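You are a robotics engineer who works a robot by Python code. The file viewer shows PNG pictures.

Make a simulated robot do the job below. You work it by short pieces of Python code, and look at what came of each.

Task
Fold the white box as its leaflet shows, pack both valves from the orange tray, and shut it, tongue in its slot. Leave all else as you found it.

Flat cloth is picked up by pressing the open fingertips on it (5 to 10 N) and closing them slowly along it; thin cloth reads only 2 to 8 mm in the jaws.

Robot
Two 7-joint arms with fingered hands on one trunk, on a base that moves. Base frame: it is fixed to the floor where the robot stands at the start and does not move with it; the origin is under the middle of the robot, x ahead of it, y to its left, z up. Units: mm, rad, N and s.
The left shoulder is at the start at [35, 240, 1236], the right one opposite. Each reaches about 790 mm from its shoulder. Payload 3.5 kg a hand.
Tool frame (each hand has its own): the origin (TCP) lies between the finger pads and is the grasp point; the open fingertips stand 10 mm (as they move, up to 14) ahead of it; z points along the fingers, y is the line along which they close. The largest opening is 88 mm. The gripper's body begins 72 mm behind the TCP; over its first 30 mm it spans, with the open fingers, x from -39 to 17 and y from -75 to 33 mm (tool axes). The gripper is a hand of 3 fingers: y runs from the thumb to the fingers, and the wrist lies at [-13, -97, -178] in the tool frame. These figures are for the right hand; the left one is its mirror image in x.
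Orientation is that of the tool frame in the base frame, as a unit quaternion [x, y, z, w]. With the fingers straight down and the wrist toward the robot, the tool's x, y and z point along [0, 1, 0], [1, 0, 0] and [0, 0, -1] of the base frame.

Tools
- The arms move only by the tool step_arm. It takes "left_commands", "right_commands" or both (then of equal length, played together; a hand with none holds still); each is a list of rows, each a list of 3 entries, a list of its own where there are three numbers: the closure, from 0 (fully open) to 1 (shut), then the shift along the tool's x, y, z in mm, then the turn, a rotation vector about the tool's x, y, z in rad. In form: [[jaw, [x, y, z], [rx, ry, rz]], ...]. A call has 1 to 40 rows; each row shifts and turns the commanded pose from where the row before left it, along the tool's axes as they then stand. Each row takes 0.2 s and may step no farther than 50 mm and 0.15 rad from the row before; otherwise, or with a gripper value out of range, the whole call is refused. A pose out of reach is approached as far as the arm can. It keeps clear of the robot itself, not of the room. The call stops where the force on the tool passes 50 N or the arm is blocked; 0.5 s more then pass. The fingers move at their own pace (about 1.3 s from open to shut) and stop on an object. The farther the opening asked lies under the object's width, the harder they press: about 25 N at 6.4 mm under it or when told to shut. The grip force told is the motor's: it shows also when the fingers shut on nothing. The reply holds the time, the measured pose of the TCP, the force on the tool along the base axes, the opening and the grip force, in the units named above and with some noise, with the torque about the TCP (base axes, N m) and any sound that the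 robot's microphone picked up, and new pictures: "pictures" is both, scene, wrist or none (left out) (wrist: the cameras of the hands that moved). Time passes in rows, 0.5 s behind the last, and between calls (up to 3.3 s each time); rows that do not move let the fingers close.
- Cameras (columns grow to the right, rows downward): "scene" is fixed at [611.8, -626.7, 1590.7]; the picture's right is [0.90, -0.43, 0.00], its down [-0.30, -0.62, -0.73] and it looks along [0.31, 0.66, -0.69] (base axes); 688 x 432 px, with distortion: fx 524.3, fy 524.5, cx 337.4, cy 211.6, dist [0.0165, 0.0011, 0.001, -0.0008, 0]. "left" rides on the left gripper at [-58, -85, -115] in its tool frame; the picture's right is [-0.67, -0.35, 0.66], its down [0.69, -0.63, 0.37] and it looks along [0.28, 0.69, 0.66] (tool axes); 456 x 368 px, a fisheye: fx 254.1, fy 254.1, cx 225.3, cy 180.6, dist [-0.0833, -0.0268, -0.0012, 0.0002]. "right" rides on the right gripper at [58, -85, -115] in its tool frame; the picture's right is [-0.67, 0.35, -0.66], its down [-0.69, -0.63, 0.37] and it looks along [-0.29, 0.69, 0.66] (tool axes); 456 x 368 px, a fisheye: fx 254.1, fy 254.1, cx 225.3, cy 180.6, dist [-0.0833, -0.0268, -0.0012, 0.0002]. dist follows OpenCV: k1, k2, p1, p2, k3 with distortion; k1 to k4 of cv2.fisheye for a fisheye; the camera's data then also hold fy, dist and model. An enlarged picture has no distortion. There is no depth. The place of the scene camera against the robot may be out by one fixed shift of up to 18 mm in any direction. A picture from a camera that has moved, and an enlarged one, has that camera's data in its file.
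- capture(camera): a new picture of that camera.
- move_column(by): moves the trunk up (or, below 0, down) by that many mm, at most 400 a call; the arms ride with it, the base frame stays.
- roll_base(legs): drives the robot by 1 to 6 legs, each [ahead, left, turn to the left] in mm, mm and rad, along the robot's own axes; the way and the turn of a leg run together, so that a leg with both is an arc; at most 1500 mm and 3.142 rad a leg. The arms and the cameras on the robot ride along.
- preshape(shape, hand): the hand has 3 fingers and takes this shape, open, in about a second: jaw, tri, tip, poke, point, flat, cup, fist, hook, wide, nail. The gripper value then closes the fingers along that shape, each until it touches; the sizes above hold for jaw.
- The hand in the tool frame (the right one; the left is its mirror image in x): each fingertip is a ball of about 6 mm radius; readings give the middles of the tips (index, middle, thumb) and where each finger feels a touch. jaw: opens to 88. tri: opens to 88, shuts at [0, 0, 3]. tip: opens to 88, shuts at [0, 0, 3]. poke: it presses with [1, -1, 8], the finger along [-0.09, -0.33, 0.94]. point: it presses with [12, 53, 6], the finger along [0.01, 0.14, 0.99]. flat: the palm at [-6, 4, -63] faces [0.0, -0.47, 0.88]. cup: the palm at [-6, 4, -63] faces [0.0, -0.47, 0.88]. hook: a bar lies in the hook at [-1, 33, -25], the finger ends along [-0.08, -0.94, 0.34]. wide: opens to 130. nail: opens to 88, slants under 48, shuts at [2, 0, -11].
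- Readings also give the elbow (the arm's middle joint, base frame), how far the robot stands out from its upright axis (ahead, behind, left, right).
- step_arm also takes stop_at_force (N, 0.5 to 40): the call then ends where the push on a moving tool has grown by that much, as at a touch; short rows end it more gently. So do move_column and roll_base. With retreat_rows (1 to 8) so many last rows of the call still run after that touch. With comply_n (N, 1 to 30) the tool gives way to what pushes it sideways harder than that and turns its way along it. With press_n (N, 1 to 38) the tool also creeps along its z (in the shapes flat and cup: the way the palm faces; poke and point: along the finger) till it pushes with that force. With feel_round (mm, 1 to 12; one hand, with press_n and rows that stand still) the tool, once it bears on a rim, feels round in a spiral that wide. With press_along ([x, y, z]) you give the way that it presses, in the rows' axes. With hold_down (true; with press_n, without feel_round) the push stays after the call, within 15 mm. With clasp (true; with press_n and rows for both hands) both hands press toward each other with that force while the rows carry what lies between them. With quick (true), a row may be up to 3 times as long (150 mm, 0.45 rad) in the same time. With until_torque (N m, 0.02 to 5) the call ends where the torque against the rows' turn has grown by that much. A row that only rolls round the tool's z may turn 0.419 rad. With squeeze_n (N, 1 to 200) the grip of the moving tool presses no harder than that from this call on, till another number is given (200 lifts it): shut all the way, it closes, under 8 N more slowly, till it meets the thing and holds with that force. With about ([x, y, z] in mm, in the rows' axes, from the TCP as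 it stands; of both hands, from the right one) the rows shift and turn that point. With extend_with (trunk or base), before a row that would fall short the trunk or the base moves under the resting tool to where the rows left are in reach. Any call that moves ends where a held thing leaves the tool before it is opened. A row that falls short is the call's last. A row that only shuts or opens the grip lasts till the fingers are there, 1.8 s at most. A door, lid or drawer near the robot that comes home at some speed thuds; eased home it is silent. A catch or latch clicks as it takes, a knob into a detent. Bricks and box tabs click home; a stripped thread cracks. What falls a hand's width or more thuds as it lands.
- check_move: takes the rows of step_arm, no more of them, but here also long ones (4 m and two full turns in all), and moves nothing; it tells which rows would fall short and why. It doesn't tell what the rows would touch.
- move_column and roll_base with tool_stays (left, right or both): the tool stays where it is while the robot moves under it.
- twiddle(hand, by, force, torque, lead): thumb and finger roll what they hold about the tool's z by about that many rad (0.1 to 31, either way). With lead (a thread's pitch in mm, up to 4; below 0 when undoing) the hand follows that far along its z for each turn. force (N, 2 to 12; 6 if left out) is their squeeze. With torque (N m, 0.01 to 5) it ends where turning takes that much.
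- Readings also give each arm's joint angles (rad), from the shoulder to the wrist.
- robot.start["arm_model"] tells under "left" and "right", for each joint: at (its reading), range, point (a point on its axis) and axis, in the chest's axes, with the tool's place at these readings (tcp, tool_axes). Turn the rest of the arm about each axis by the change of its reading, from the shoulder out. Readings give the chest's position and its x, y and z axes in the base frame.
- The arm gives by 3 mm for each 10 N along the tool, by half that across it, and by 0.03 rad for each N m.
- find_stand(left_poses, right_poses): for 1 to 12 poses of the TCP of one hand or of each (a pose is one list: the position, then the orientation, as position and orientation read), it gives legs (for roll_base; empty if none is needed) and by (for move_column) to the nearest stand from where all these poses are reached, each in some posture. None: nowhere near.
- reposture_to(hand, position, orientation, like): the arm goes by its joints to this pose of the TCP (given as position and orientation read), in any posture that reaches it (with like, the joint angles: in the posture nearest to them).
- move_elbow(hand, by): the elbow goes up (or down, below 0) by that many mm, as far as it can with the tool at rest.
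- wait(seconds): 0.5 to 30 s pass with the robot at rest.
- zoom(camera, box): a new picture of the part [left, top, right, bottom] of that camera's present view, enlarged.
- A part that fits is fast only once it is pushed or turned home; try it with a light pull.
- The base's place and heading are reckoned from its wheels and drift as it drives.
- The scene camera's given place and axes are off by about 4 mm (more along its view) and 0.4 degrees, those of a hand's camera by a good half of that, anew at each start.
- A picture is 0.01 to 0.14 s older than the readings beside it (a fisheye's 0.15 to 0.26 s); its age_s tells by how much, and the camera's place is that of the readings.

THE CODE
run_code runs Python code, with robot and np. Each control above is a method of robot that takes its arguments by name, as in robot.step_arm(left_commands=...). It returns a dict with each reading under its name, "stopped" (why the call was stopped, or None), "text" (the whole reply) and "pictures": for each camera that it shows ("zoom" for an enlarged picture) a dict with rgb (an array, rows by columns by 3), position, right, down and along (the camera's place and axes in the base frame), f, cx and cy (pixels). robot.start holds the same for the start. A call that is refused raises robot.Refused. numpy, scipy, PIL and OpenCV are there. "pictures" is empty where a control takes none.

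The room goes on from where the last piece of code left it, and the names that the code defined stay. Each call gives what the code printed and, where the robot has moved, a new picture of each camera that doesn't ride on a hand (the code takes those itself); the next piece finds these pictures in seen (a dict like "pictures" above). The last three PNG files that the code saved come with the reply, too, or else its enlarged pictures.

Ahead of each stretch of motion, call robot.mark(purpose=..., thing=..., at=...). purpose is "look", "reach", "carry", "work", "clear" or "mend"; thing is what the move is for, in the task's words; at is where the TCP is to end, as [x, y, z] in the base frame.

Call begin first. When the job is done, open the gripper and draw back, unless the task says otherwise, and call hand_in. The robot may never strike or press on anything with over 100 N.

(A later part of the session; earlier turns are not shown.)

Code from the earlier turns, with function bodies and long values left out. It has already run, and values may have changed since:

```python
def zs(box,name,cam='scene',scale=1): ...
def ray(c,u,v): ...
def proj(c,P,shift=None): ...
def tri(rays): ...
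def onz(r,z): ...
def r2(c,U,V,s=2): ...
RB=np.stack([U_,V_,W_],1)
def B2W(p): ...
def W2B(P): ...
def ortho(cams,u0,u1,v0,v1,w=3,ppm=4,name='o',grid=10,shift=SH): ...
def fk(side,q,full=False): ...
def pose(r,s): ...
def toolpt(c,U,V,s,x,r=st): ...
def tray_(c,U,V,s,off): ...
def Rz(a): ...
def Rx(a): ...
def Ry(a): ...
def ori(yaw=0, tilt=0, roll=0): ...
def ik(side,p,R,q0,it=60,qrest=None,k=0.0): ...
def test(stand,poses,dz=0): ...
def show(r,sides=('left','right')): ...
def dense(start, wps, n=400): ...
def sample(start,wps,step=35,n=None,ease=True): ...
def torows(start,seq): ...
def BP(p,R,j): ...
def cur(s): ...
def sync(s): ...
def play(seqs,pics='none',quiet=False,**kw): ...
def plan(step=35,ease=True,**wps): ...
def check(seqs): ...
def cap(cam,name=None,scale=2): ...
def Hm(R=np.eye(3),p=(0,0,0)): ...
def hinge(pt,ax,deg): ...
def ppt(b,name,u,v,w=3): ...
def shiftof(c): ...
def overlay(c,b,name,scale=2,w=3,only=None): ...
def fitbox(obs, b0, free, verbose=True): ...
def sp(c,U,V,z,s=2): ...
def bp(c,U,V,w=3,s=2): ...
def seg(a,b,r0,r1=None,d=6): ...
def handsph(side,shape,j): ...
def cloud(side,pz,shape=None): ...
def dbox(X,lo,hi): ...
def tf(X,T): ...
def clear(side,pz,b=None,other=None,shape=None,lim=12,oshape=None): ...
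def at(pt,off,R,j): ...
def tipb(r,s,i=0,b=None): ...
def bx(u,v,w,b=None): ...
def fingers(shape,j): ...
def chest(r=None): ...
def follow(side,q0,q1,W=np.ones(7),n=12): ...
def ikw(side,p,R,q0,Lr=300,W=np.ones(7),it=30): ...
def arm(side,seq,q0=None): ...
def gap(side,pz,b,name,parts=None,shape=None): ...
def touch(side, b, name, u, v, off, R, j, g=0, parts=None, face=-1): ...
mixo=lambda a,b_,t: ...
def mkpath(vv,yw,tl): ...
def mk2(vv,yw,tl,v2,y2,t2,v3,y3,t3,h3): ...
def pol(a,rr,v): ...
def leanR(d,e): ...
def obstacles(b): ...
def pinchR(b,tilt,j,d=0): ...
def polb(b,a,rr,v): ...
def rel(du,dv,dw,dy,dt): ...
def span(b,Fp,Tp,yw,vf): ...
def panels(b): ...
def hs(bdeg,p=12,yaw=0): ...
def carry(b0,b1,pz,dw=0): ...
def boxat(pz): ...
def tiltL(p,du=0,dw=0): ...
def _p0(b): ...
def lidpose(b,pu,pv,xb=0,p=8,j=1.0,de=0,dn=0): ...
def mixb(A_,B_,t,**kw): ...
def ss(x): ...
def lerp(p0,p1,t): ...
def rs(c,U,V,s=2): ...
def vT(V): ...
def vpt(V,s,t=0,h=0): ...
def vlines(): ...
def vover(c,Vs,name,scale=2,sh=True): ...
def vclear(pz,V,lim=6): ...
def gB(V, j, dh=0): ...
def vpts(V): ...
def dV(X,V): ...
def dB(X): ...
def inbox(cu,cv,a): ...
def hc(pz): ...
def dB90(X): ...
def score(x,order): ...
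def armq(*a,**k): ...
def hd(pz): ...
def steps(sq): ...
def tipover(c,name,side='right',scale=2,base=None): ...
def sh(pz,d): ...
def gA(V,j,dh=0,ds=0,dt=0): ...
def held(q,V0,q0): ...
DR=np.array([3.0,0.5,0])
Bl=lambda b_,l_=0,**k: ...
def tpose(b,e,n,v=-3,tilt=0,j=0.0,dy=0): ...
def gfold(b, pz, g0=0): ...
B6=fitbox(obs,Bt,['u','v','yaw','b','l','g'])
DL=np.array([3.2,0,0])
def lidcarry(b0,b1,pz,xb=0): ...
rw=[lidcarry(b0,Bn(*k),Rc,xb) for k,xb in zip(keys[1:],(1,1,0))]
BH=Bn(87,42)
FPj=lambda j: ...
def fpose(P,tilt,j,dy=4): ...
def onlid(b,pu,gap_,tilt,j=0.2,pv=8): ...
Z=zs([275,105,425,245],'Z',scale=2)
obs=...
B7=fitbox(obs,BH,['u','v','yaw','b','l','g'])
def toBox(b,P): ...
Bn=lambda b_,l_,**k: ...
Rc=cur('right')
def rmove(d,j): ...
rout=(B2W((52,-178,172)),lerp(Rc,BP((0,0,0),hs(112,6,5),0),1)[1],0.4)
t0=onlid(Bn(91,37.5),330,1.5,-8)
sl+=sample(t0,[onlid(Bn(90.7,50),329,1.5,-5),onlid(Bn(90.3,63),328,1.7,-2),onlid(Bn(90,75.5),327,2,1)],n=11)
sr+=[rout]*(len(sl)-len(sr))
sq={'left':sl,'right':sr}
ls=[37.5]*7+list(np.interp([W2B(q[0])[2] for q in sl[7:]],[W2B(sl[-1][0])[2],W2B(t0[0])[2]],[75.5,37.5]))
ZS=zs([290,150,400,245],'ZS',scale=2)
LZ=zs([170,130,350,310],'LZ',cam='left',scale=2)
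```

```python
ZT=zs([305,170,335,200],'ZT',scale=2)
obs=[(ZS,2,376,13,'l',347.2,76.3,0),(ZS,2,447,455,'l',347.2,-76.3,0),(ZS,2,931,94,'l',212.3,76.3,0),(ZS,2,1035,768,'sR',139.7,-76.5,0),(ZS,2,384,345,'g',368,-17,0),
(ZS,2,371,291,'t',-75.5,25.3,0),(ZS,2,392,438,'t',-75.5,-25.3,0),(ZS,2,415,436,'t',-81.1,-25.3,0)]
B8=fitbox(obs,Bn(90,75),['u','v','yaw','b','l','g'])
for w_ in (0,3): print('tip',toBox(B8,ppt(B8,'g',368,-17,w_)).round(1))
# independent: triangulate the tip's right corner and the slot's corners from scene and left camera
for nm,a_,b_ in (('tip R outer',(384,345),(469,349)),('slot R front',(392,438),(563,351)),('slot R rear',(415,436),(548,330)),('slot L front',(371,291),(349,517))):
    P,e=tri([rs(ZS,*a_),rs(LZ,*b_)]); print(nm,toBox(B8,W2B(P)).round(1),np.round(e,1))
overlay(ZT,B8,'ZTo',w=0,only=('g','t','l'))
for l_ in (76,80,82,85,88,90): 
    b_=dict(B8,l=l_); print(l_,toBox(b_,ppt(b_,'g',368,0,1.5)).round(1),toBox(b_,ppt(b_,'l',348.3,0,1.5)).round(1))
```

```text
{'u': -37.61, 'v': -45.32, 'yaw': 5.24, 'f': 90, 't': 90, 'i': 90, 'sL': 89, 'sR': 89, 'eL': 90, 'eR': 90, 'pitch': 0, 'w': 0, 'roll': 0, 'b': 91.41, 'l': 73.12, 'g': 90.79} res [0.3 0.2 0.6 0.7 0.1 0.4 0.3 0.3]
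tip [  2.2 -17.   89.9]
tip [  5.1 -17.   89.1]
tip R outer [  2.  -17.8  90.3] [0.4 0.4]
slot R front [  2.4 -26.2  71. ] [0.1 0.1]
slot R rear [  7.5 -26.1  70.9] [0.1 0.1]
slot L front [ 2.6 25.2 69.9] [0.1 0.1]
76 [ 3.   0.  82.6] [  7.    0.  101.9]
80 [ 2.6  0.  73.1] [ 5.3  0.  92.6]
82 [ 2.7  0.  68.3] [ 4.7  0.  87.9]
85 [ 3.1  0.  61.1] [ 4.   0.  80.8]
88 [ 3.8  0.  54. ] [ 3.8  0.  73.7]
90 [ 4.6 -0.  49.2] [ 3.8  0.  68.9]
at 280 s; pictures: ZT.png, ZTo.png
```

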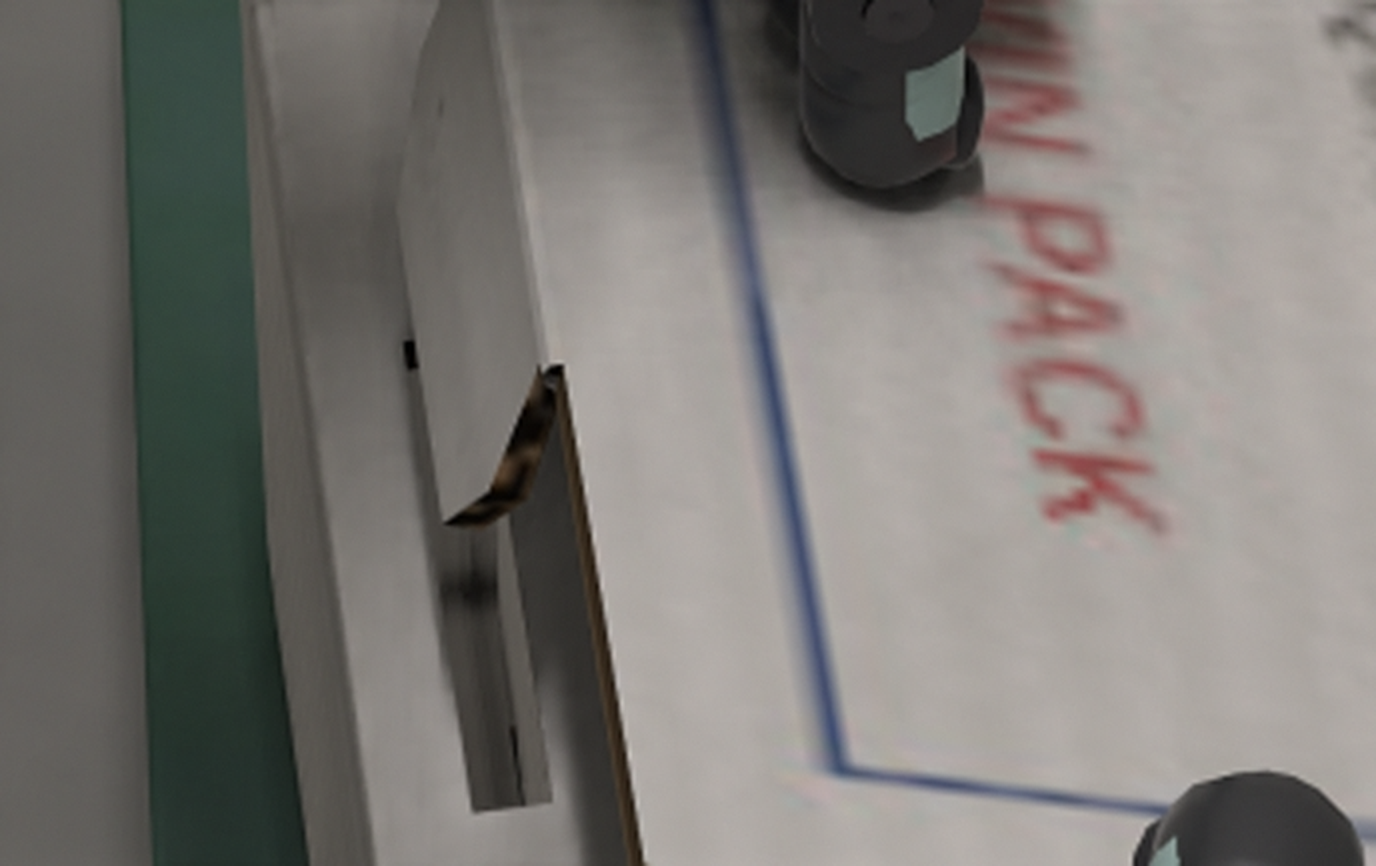

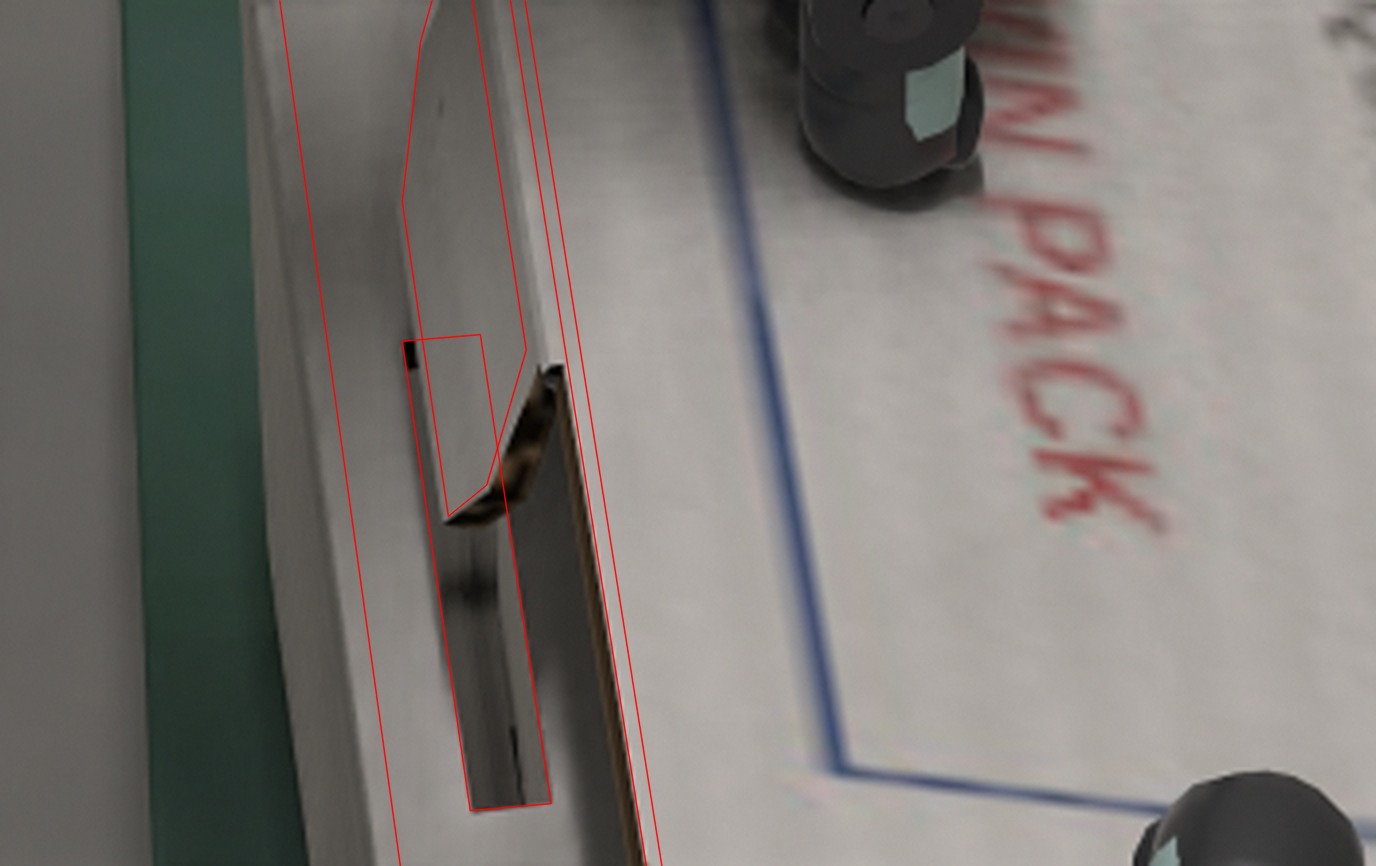

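```python
def follow(bA,bB,pz,extra=(0,0,0),dt=0):
    R=RB.T@pz[1]; P=W2B(pz[0])+R@np.array(FPj(pz[2]))-DL
    T=panels(bB)['l'][0]@np.linalg.inv(panels(bA)['l'][0]); P2=T[:3,:3]@P+T[:3,3]+DL+Rz(bA['yaw'])@np.array(extra,float)
    return at(P2,FPj(pz[2]),R@Rx(-dt),pz[2])
b1=dict(B8,b=89.3,l=81.9); print(toBox(b1,ppt(b1,'g',368,0,1.5)))
Lc=cur('left'); p1=follow(B8,b1,Lc,(1.2,0,0),4); pm=follow(B8,dict(B8,b=90,l=77.5),Lc,(0.9,0,0),2)
print(W2B(p1[0])-W2B(Lc[0]))
r=play({'left':sample(Lc,[pm,p1],n=5)})
ZT=zs([305,175,335,205],'ZT',scale=2)
LZ=zs([200,160,320,280],'LZ',cam='left',scale=2)
```

```text
[ 5.2 -0.  73.6]
[ -0.   -0.  -15.4]
t 281.9 stopped: None
left tcp [-42.1 -41.   97.6] F [ 0.6 -0.5  0.7] T [-0.01, -0.03, 0.0] w 73.9 ff 0.0 elbow [-406.2   63.2  173.3]
   tips [[-0.9, -38.5, 97.5], [-2.8, -25.0, 98.0], [-83.4, -47.5, 90.8]] q [0.538, 0.374, -0.668, 1.927, 0.712, -1.642, 1.086]
  > left_touch: [-, [9.8, 41.4, 9.9], -]
  > left joints allow a turn about the tool's z of: [4.887, -0.873]
  > stops so far: 1
at 282 s; pictures: scene, ZT.png, LZ.png
```

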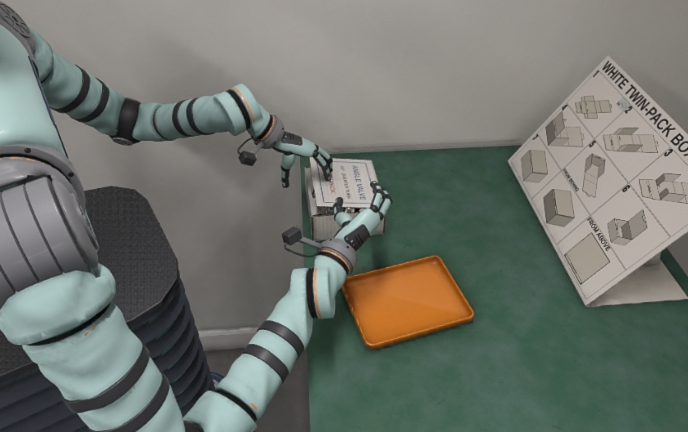

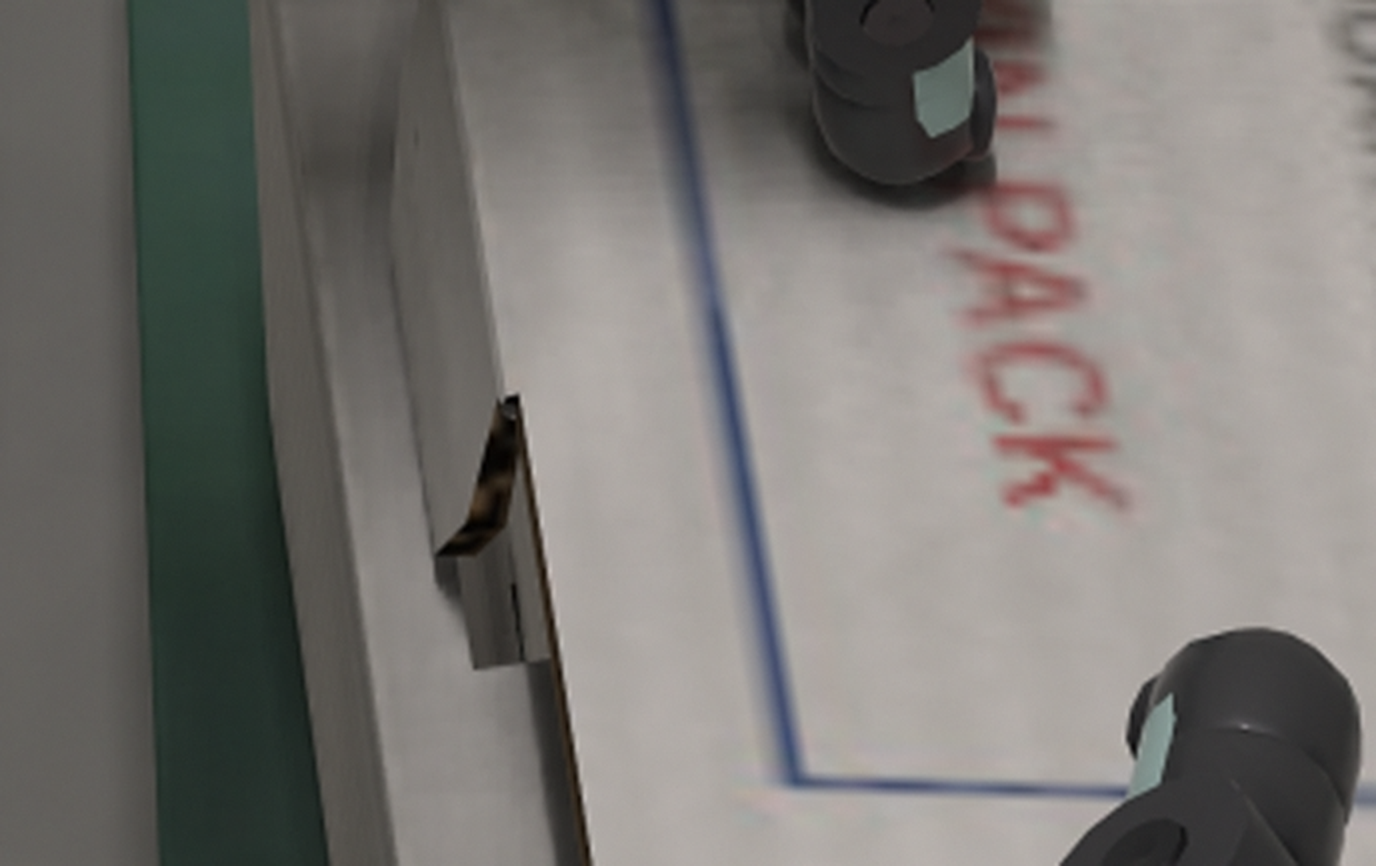

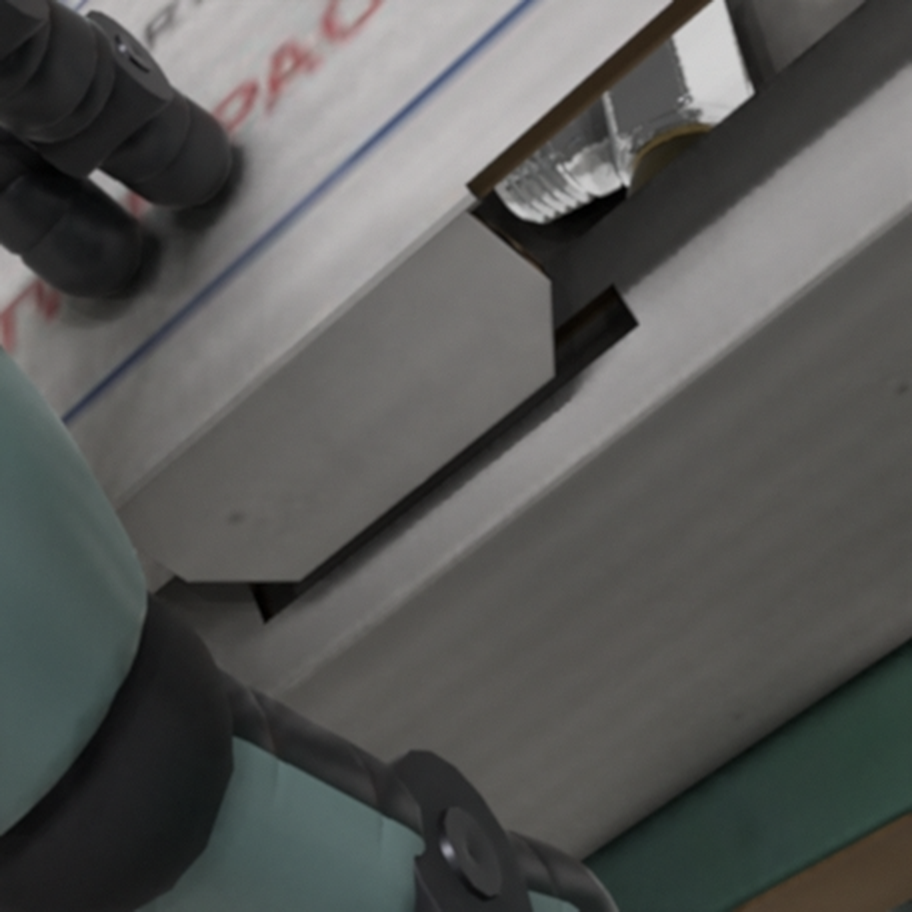

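```python
def turnL(pz,dt=0,dy=0,d=(0,0,0),j=None):
    R=RB.T@pz[1]; P=W2B(pz[0])+R@np.array(FPj(pz[2])); j=pz[2] if j is None else j
    return at(P+Rz(B8['yaw'])@np.array(d,float),FPj(j),Rz(dy)@R@Rx(-dt),j)
Lc=cur('left'); p2=turnL(Lc,20,5,(1.8,0,0.3)); pm=turnL(Lc,11,3,(0.3,0,0.2))
sq={'left':sample(Lc,[pm,p2],n=6)}; steps(sq); arm('left',sq['left']); print(clear('left',p2,dict(B8,l=80),lim=45,other=cur('right')))
r=play(sq)
ZT=zs([305,175,335,205],'ZT',scale=2)
LZ=zs([200,140,320,260],'LZ',cam='left',scale=2)
```

```text
left [(1, 0.03), (3, 0.07), (3, 0.07), (3, 0.07), (3, 0.07), (1, 0.03)]
left elbow max v 62 min w 151 end [-452.5   49.   151.3] wrist max v -49 end [-197.3  -72.1  204.4] err 0 q [0.38, 0.39, -0.78, 1.94, 0.1, -1.23, 1.19]
middle-l:3 index-l:4 index-g:21 thumb-f:24 middle-g:25 thumb-t:25 thumb-g:30 middle-t:30 middle-i:31 index-t:31 index-i:32 thumb-eR:37 thumb-l:39 thumb-i:41 middle-f:43 thumb-eL:44 index-f:44
t 283.6 stopped: None
left tcp [-37.3 -43.9  83.5] F [-0.   0.1  1.4] T [-0.02, 0.01, 0.07] w 73.1 ff 0.1 elbow [-457.7   50.7  149.4]
   tips [[1.3, -40.0, 98.5], [-2.1, -26.1, 97.7], [-73.2, -52.6, 62.9]] q [0.365, 0.394, -0.775, 1.96, 0.099, -1.22, 1.175]
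  > left_touch: [-, [9.2, 37.6, 8.1], -]
  > left joints allow a turn about the tool's z of: [3.491, -0.698]
  > stops so far: 1
at 284 s; pictures: scene, ZT.png, LZ.png
```

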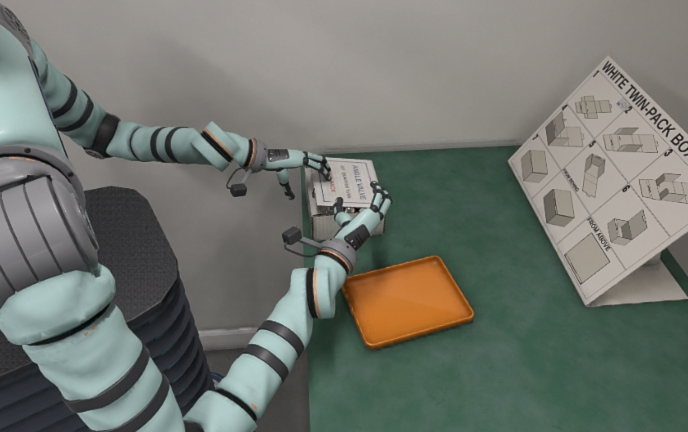

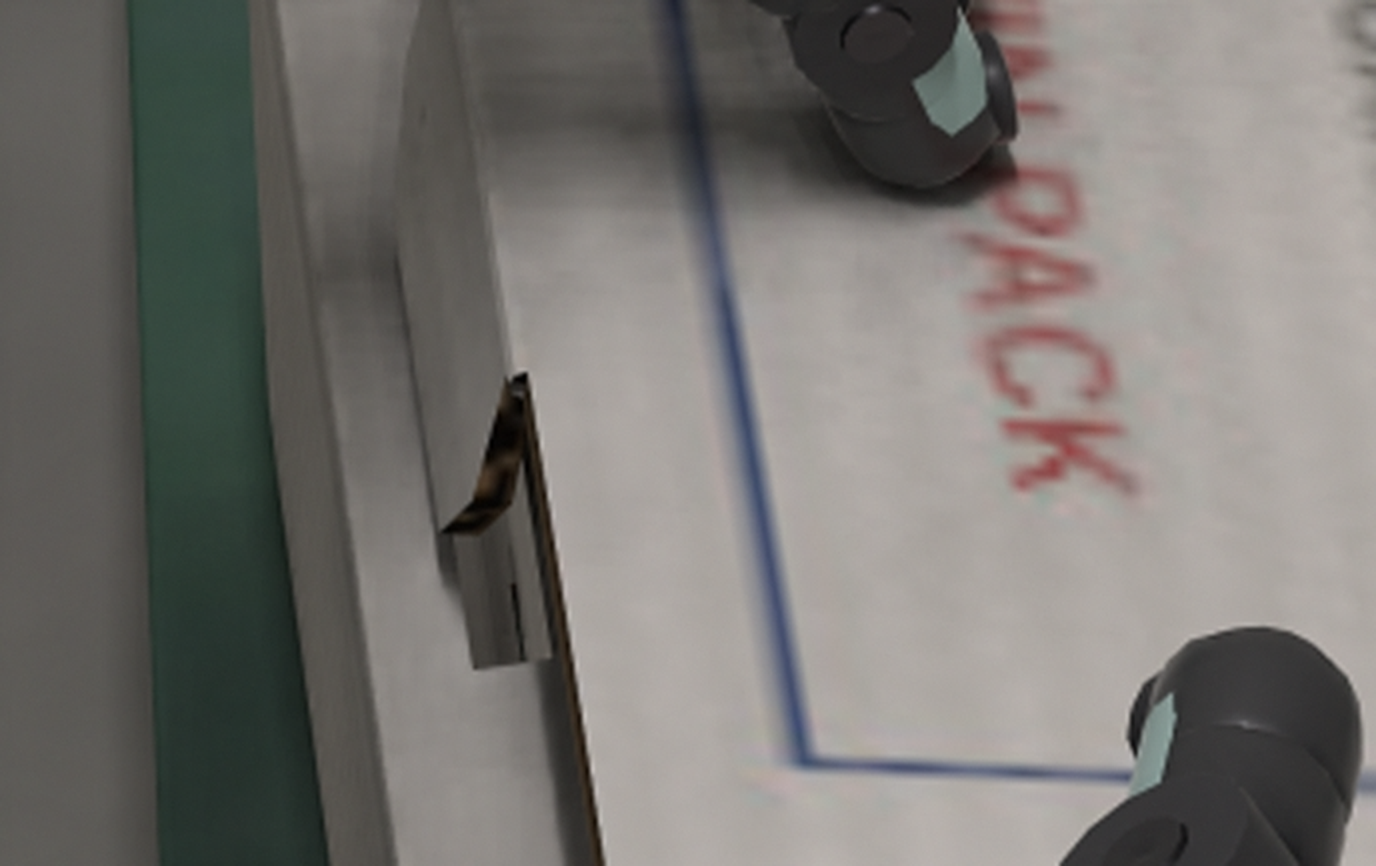

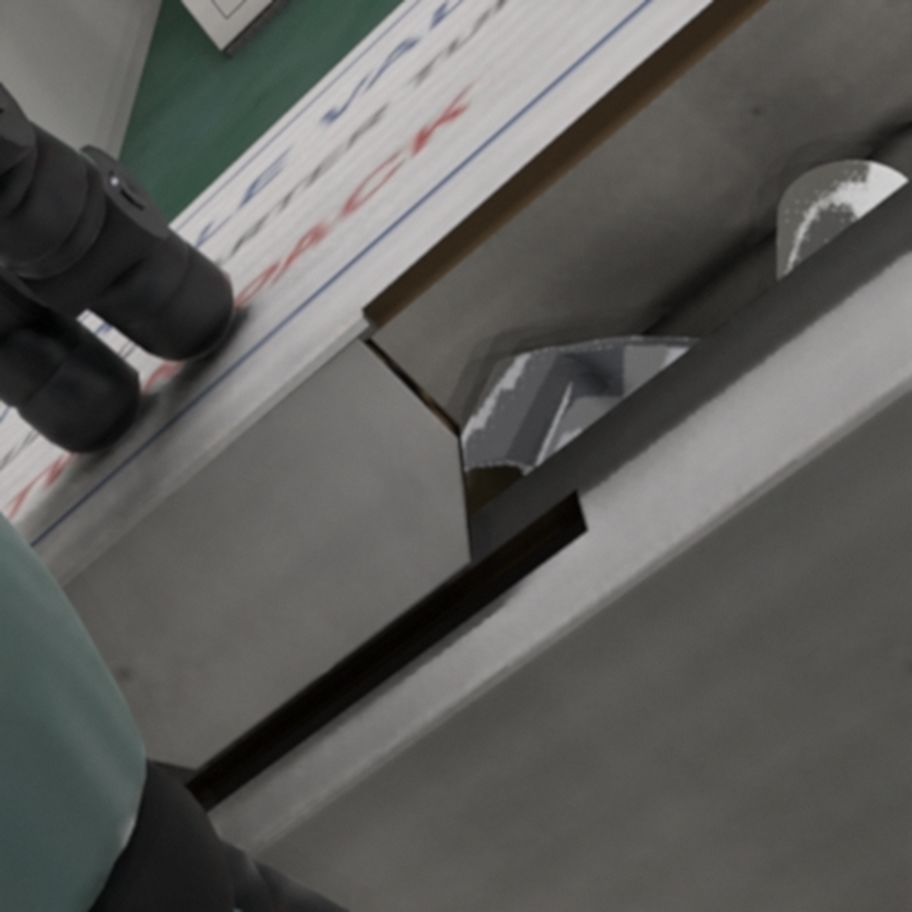

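```python
Lc=cur('left'); p3=turnL(Lc,0,0,(3.2,0,-0.5))
sq={'left':[lerp(Lc,p3,.5),p3,p3,p3]}
r=play(sq)
ZT=zs([305,175,335,205],'ZT',scale=2)
```

```text
t 284.5 stopped: None
left tcp [-32.9 -43.   82.9] F [0.1 0.3 1.3] T [0.03, -0.02, -0.02] w 72.0 ff 0.0 elbow [-452.6   45.9  149.5]
   tips [[6.2, -38.4, 98.2], [2.2, -25.1, 97.2], [-68.8, -51.7, 62.3]] q [0.374, 0.386, -0.773, 1.944, 0.093, -1.22, 1.175]
  > left_mean force: [0.06, 0.0, 0.65]
  > left_touch: [-, [8.3, 38.0, 8.0], -]
  > right_mean force: [0.23, 0.12, 0.0]
  > left joints allow a turn about the tool's z of: [3.665, -0.698]
  > stops so far: 1
at 285 s; pictures: scene, ZT.png
```

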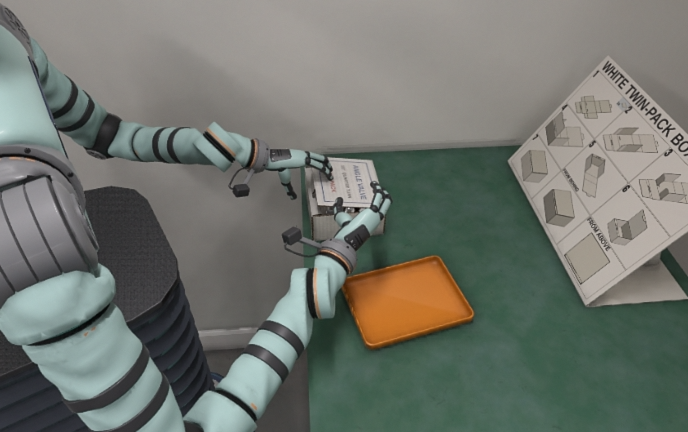

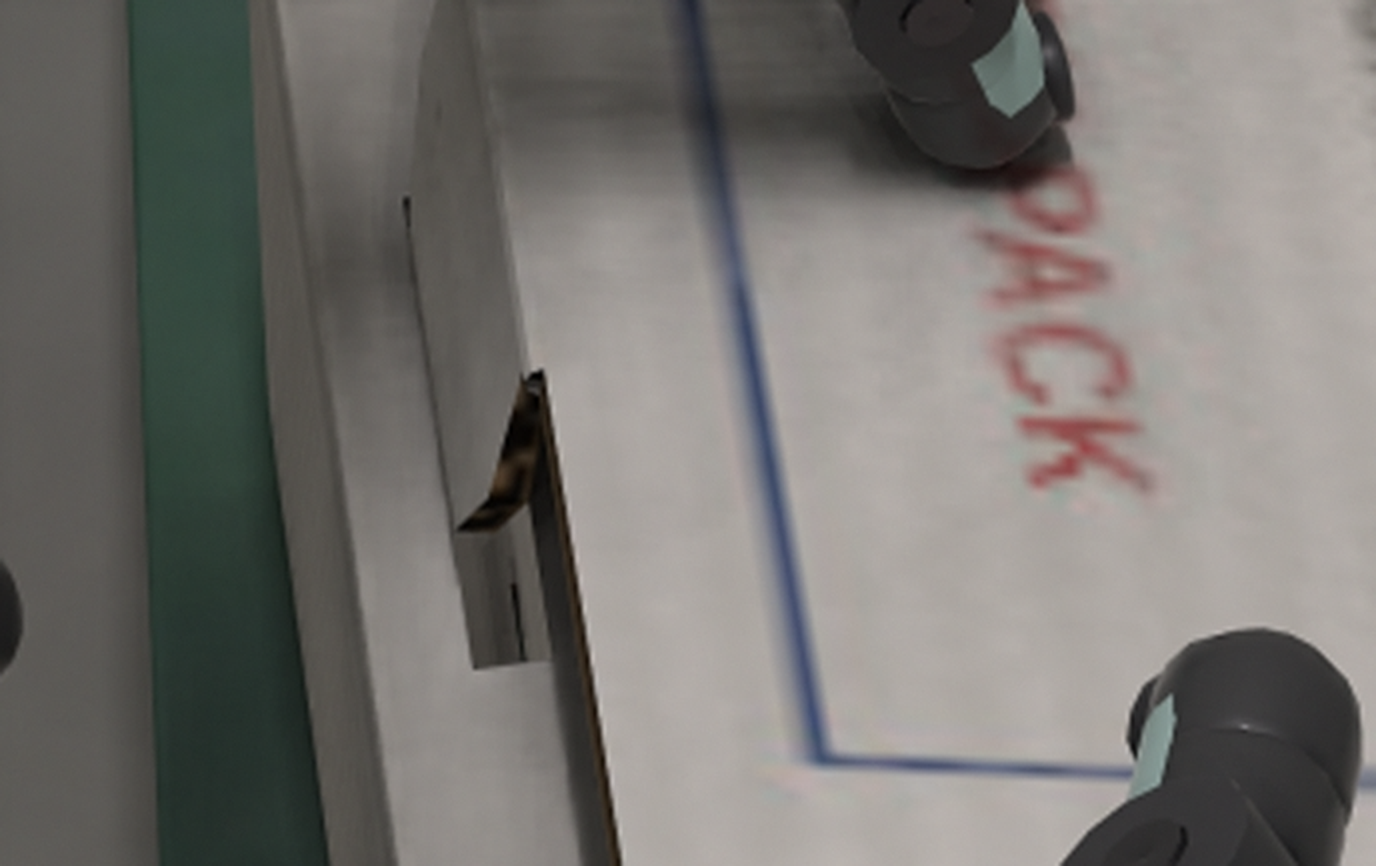

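```python
Lc=cur('left'); p4=turnL(Lc,0,0,(3.0,0,-3.2))
sq={'left':[lerp(Lc,p4,.35),lerp(Lc,p4,.75),p4]}
r=play(sq)
ZT=zs([305,175,335,205],'ZT',scale=2)
LZ=zs([200,150,320,270],'LZ',cam='left',scale=2)
```

```text
t 285.5 stopped: None
left tcp [-31.9 -43.1  79.8] F [-0.1 -0.6  1.9] T [0.02, -0.0, 0.03] w 74.2 ff 0.1 elbow [-451.9   46.8  145.3]
   tips [[6.5, -38.3, 93.8], [3.9, -25.0, 94.9], [-67.7, -51.8, 59.2]] q [0.377, 0.382, -0.775, 1.929, 0.087, -1.208, 1.175]
  > left_touch: [[-5.0, 39.0, 7.9], [8.9, 38.9, 8.1], -]
  > left joints allow a turn about the tool's z of: [3.665, -0.698]
  > stops so far: 1
at 286 s; pictures: scene, ZT.png, LZ.png
```

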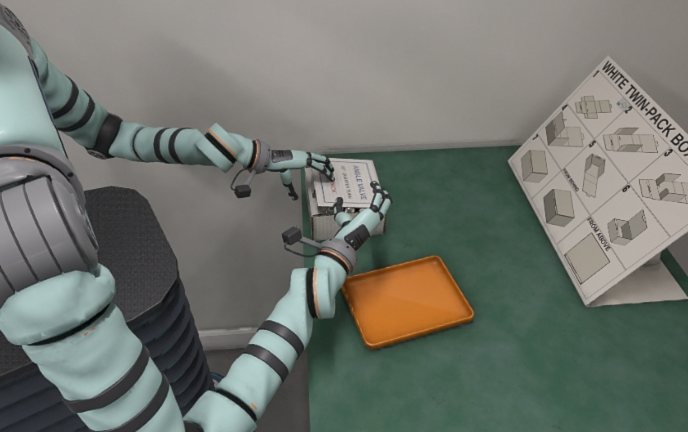

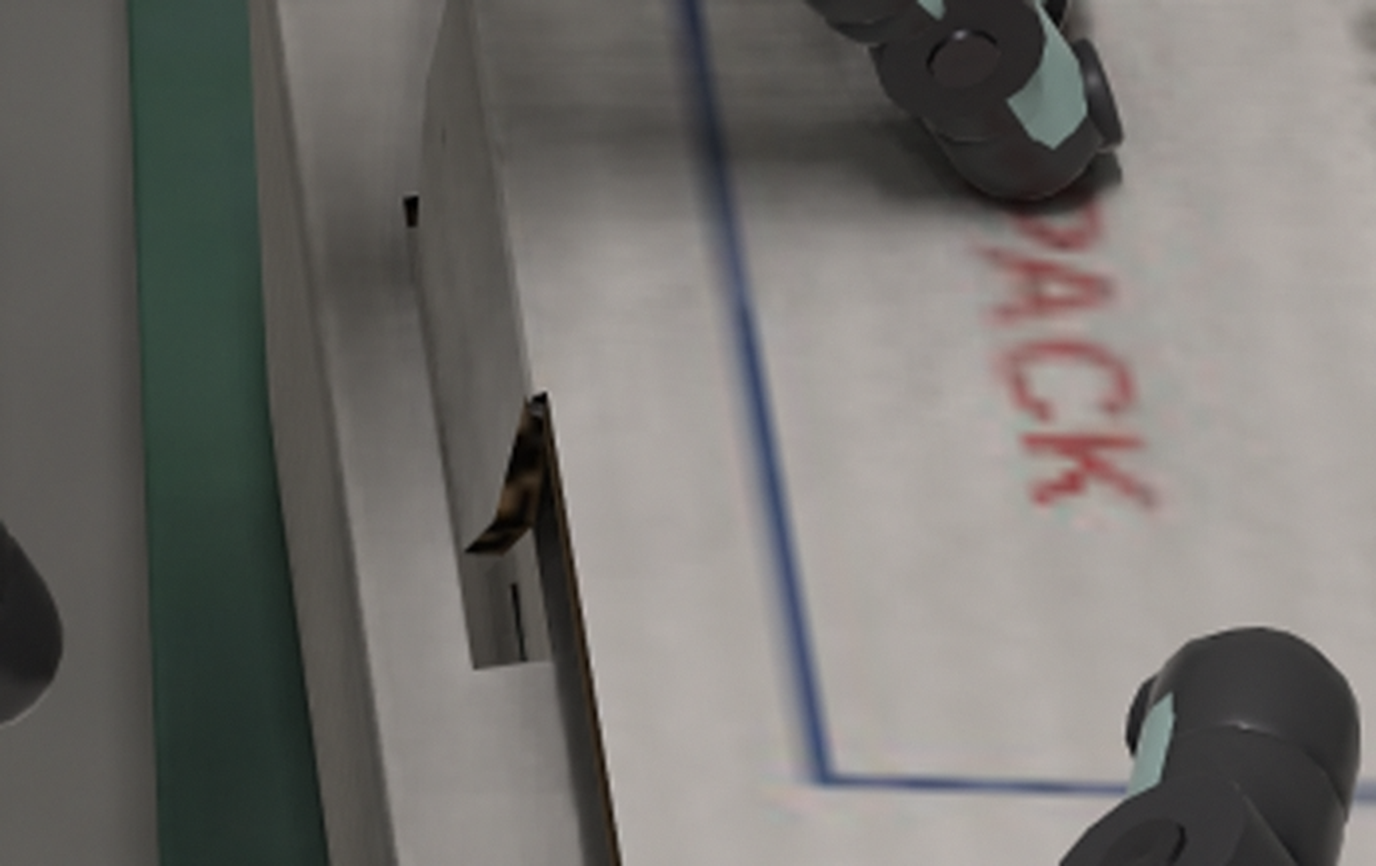

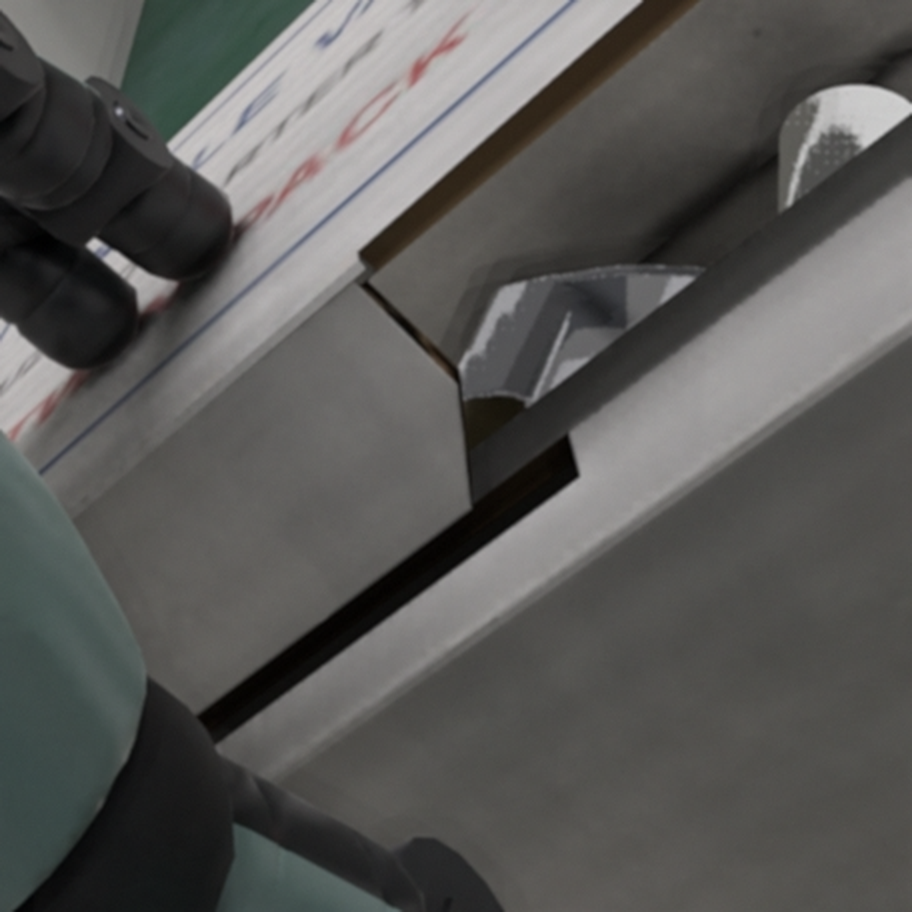

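```python
Lc=cur('left')
ds=[(1.2,-1.0),(2.4,-2.2),(3.4,-3.5),(4.0,-5),(4.0,-7),(3.6,-9.5),(3.0,-12),(2.5,-14.5),(2.3,-16.5),(2.2,-18)]
sq={'left':[turnL(Lc,0,0,(a_,0,b_)) for a_,b_ in ds]}
robot.mark(purpose='work',thing='tongue into its slot',at=sq['left'][-1][0].tolist())
r=play(sq,stop_at_force=4)
ZS=zs([290,150,400,245],'ZS',scale=2)
ZT=zs([305,180,335,210],'ZT',scale=2)
LZ=zs([180,110,360,290],'LZ',cam='left',scale=2)
```

```text
t 288.4 stopped: stopped in row 10 (left hand): the force on the tool changed by as much as was asked; the commanded pose now lies on the row's line, as far along as the tool got
left tcp [-28.6 -43.4  64.2] F [-0.7  0.2  2.4] T [0.06, -0.13, 0.05] w 74.1 ff 0.1 elbow [-451.9   46.8  145.3]
   tips [[9.7, -38.7, 78.6], [6.2, -24.6, 78.5], [-64.2, -52.1, 43.2]] q [0.377, 0.384, -0.805, 1.876, 0.023, -1.147, 1.21]
  > left_touch: [[-5.2, 38.2, 7.8], [9.1, 42.2, 9.8], -]
  > left joints allow a turn about the tool's z of: [3.665, -0.698]
  > heard: click
  > stops so far: 1
  > stopped in row 10 (left hand): the force on the tool changed by as much as was asked; the commanded pose now lies on the row's line, as far along as the tool got
at 288 s; pictures: scene, ZS.png, ZT.png, LZ.png
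```

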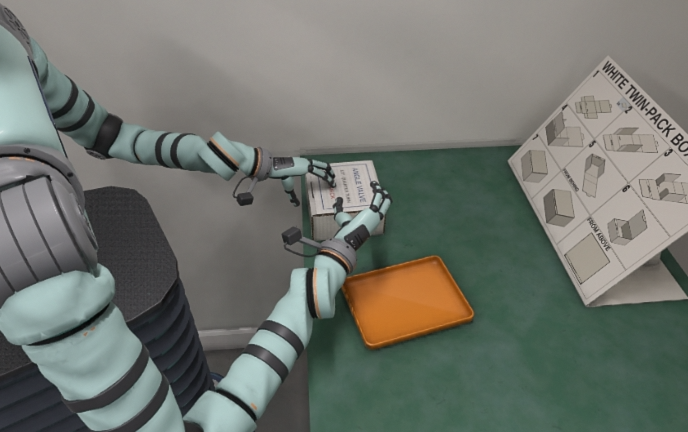

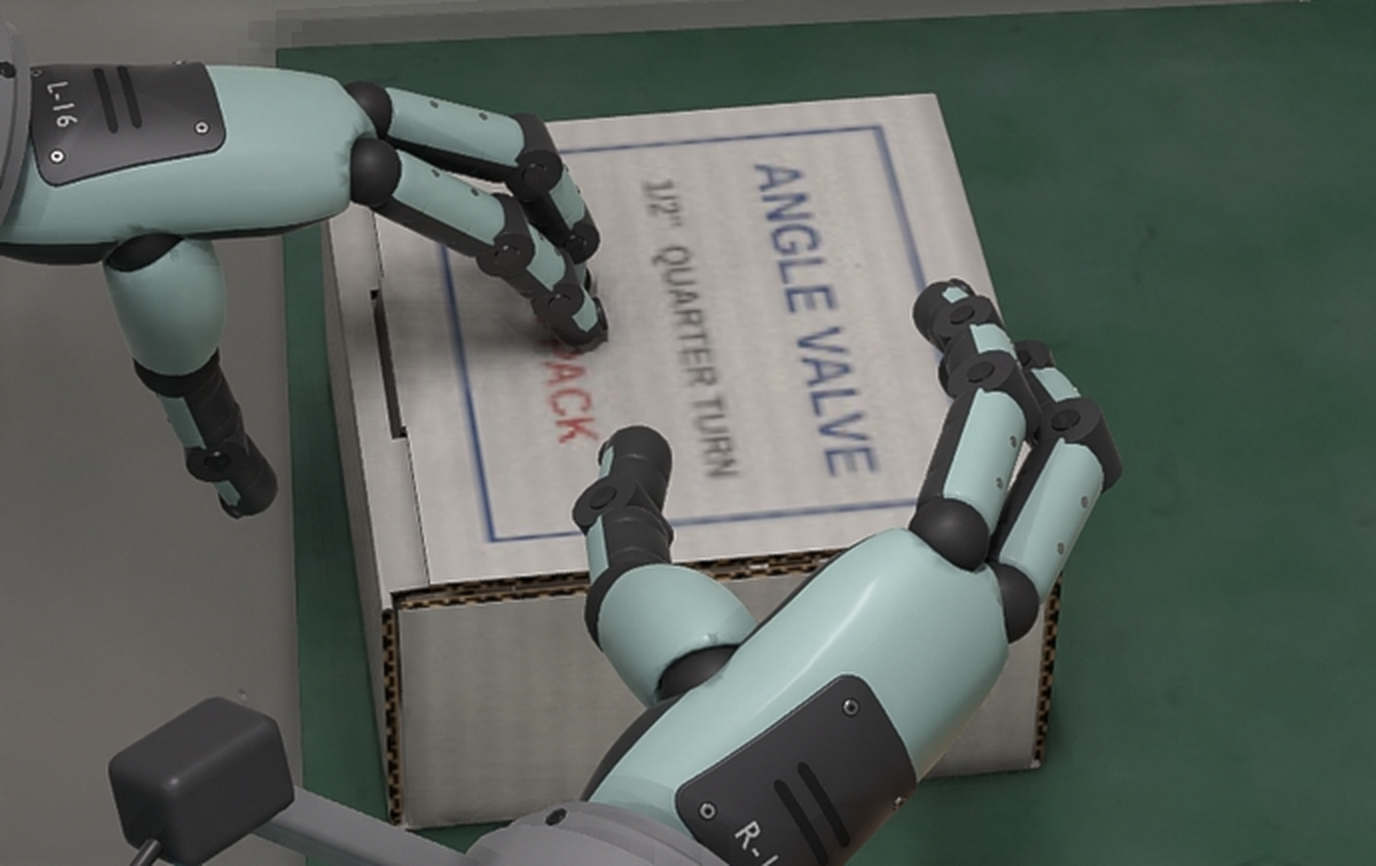

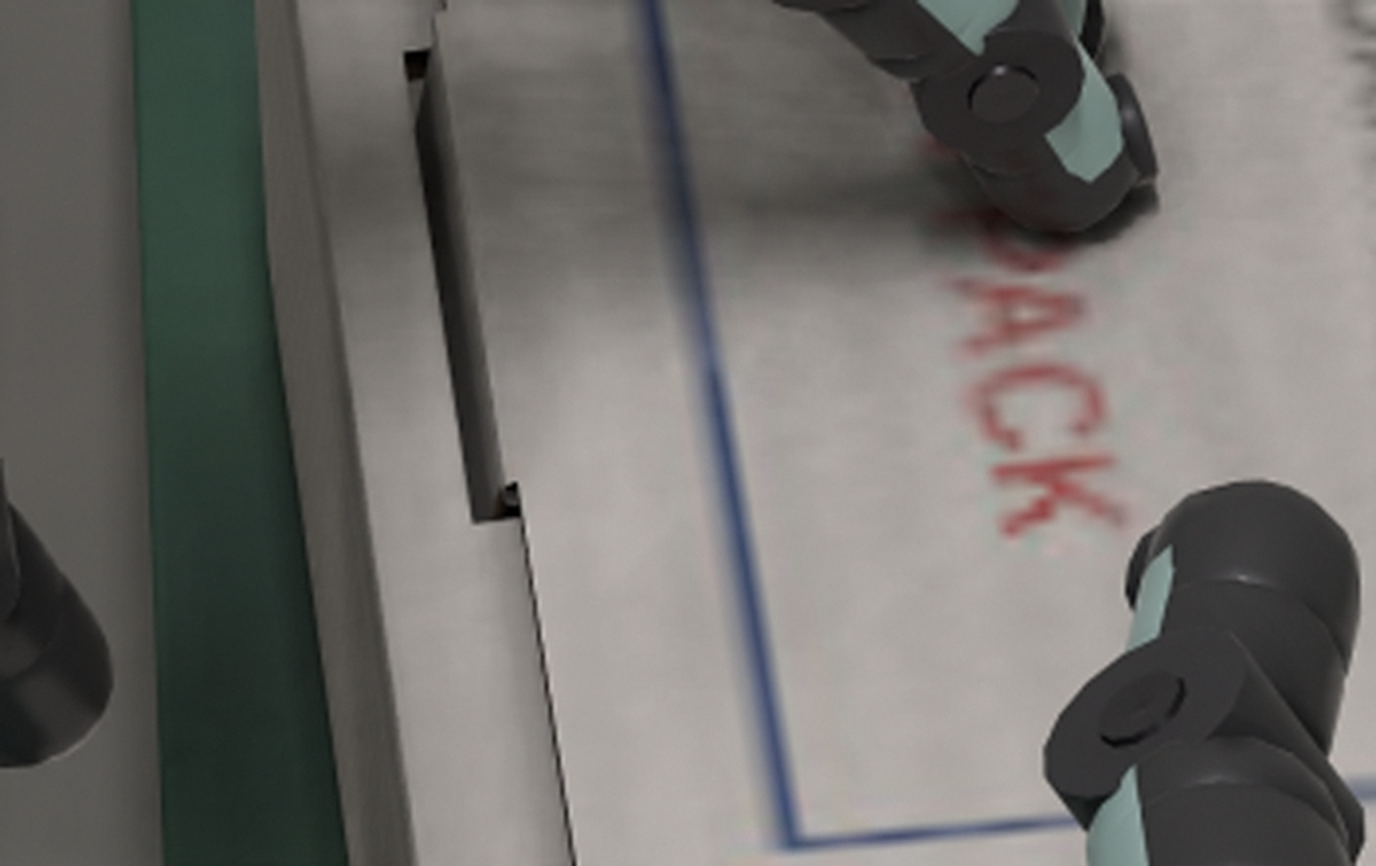

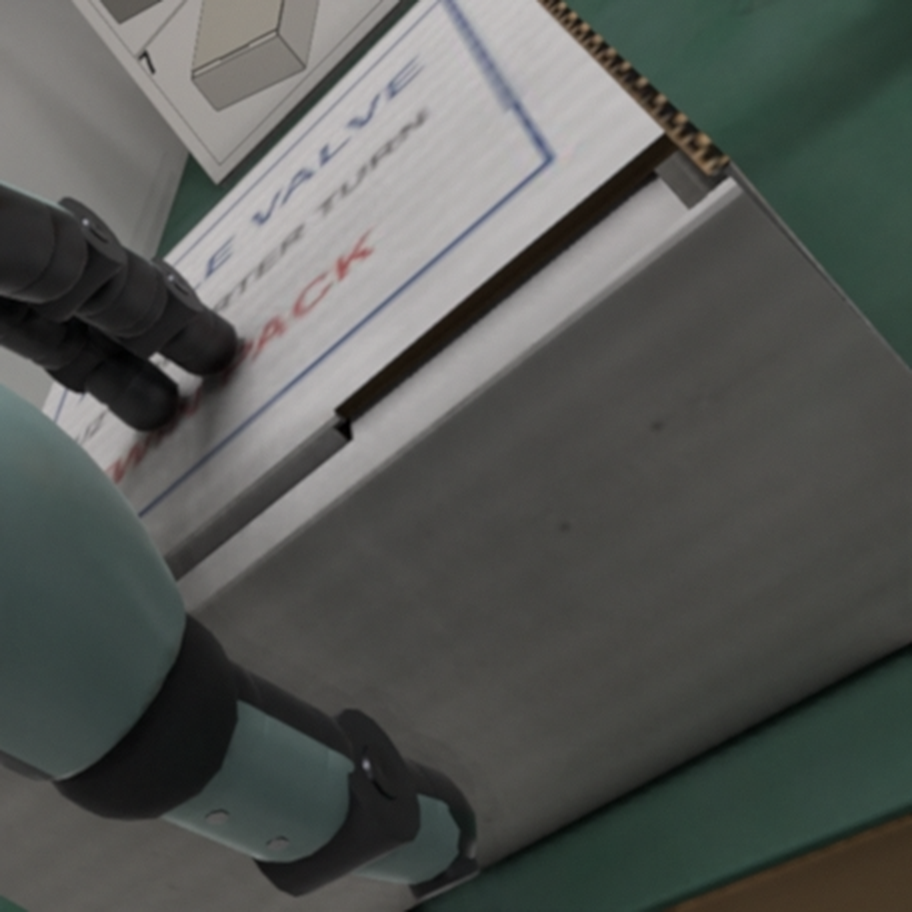

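```python
Lc=cur('left')
sq={'left':[turnL(Lc,0,0,(-0.3,0,2.5)),turnL(Lc,0,0,(-1,0,6)),turnL(Lc,0,0,(-2,0,9))]}
robot.mark(purpose='clear',thing='white box',at=sq['left'][-1][0].tolist())
r=play(sq)
ZS=zs([290,150,400,245],'ZS',scale=2)
LZ=zs([180,110,360,290],'LZ',cam='left',scale=2)
RZ=zs([130,200,270,340],'RZ',cam='right',scale=2)
```

```text
t 289.3 stopped: None
left tcp [-29.7 -42.2  73.3] F [-0.3  1.1 -0.1] T [-0.01, 0.01, 0.01] w 73.6 ff 0.1 elbow [-453.9   45.4  146.6]
   tips [[8.6, -37.2, 87.3], [5.1, -24.7, 86.2], [-65.6, -51.1, 52.7]] q [0.382, 0.386, -0.791, 1.904, 0.068, -1.182, 1.194]
  > left joints allow a turn about the tool's z of: [3.665, -0.698]
  > stops so far: 1
at 289 s; pictures: scene, ZS.png, LZ.png, RZ.png
```

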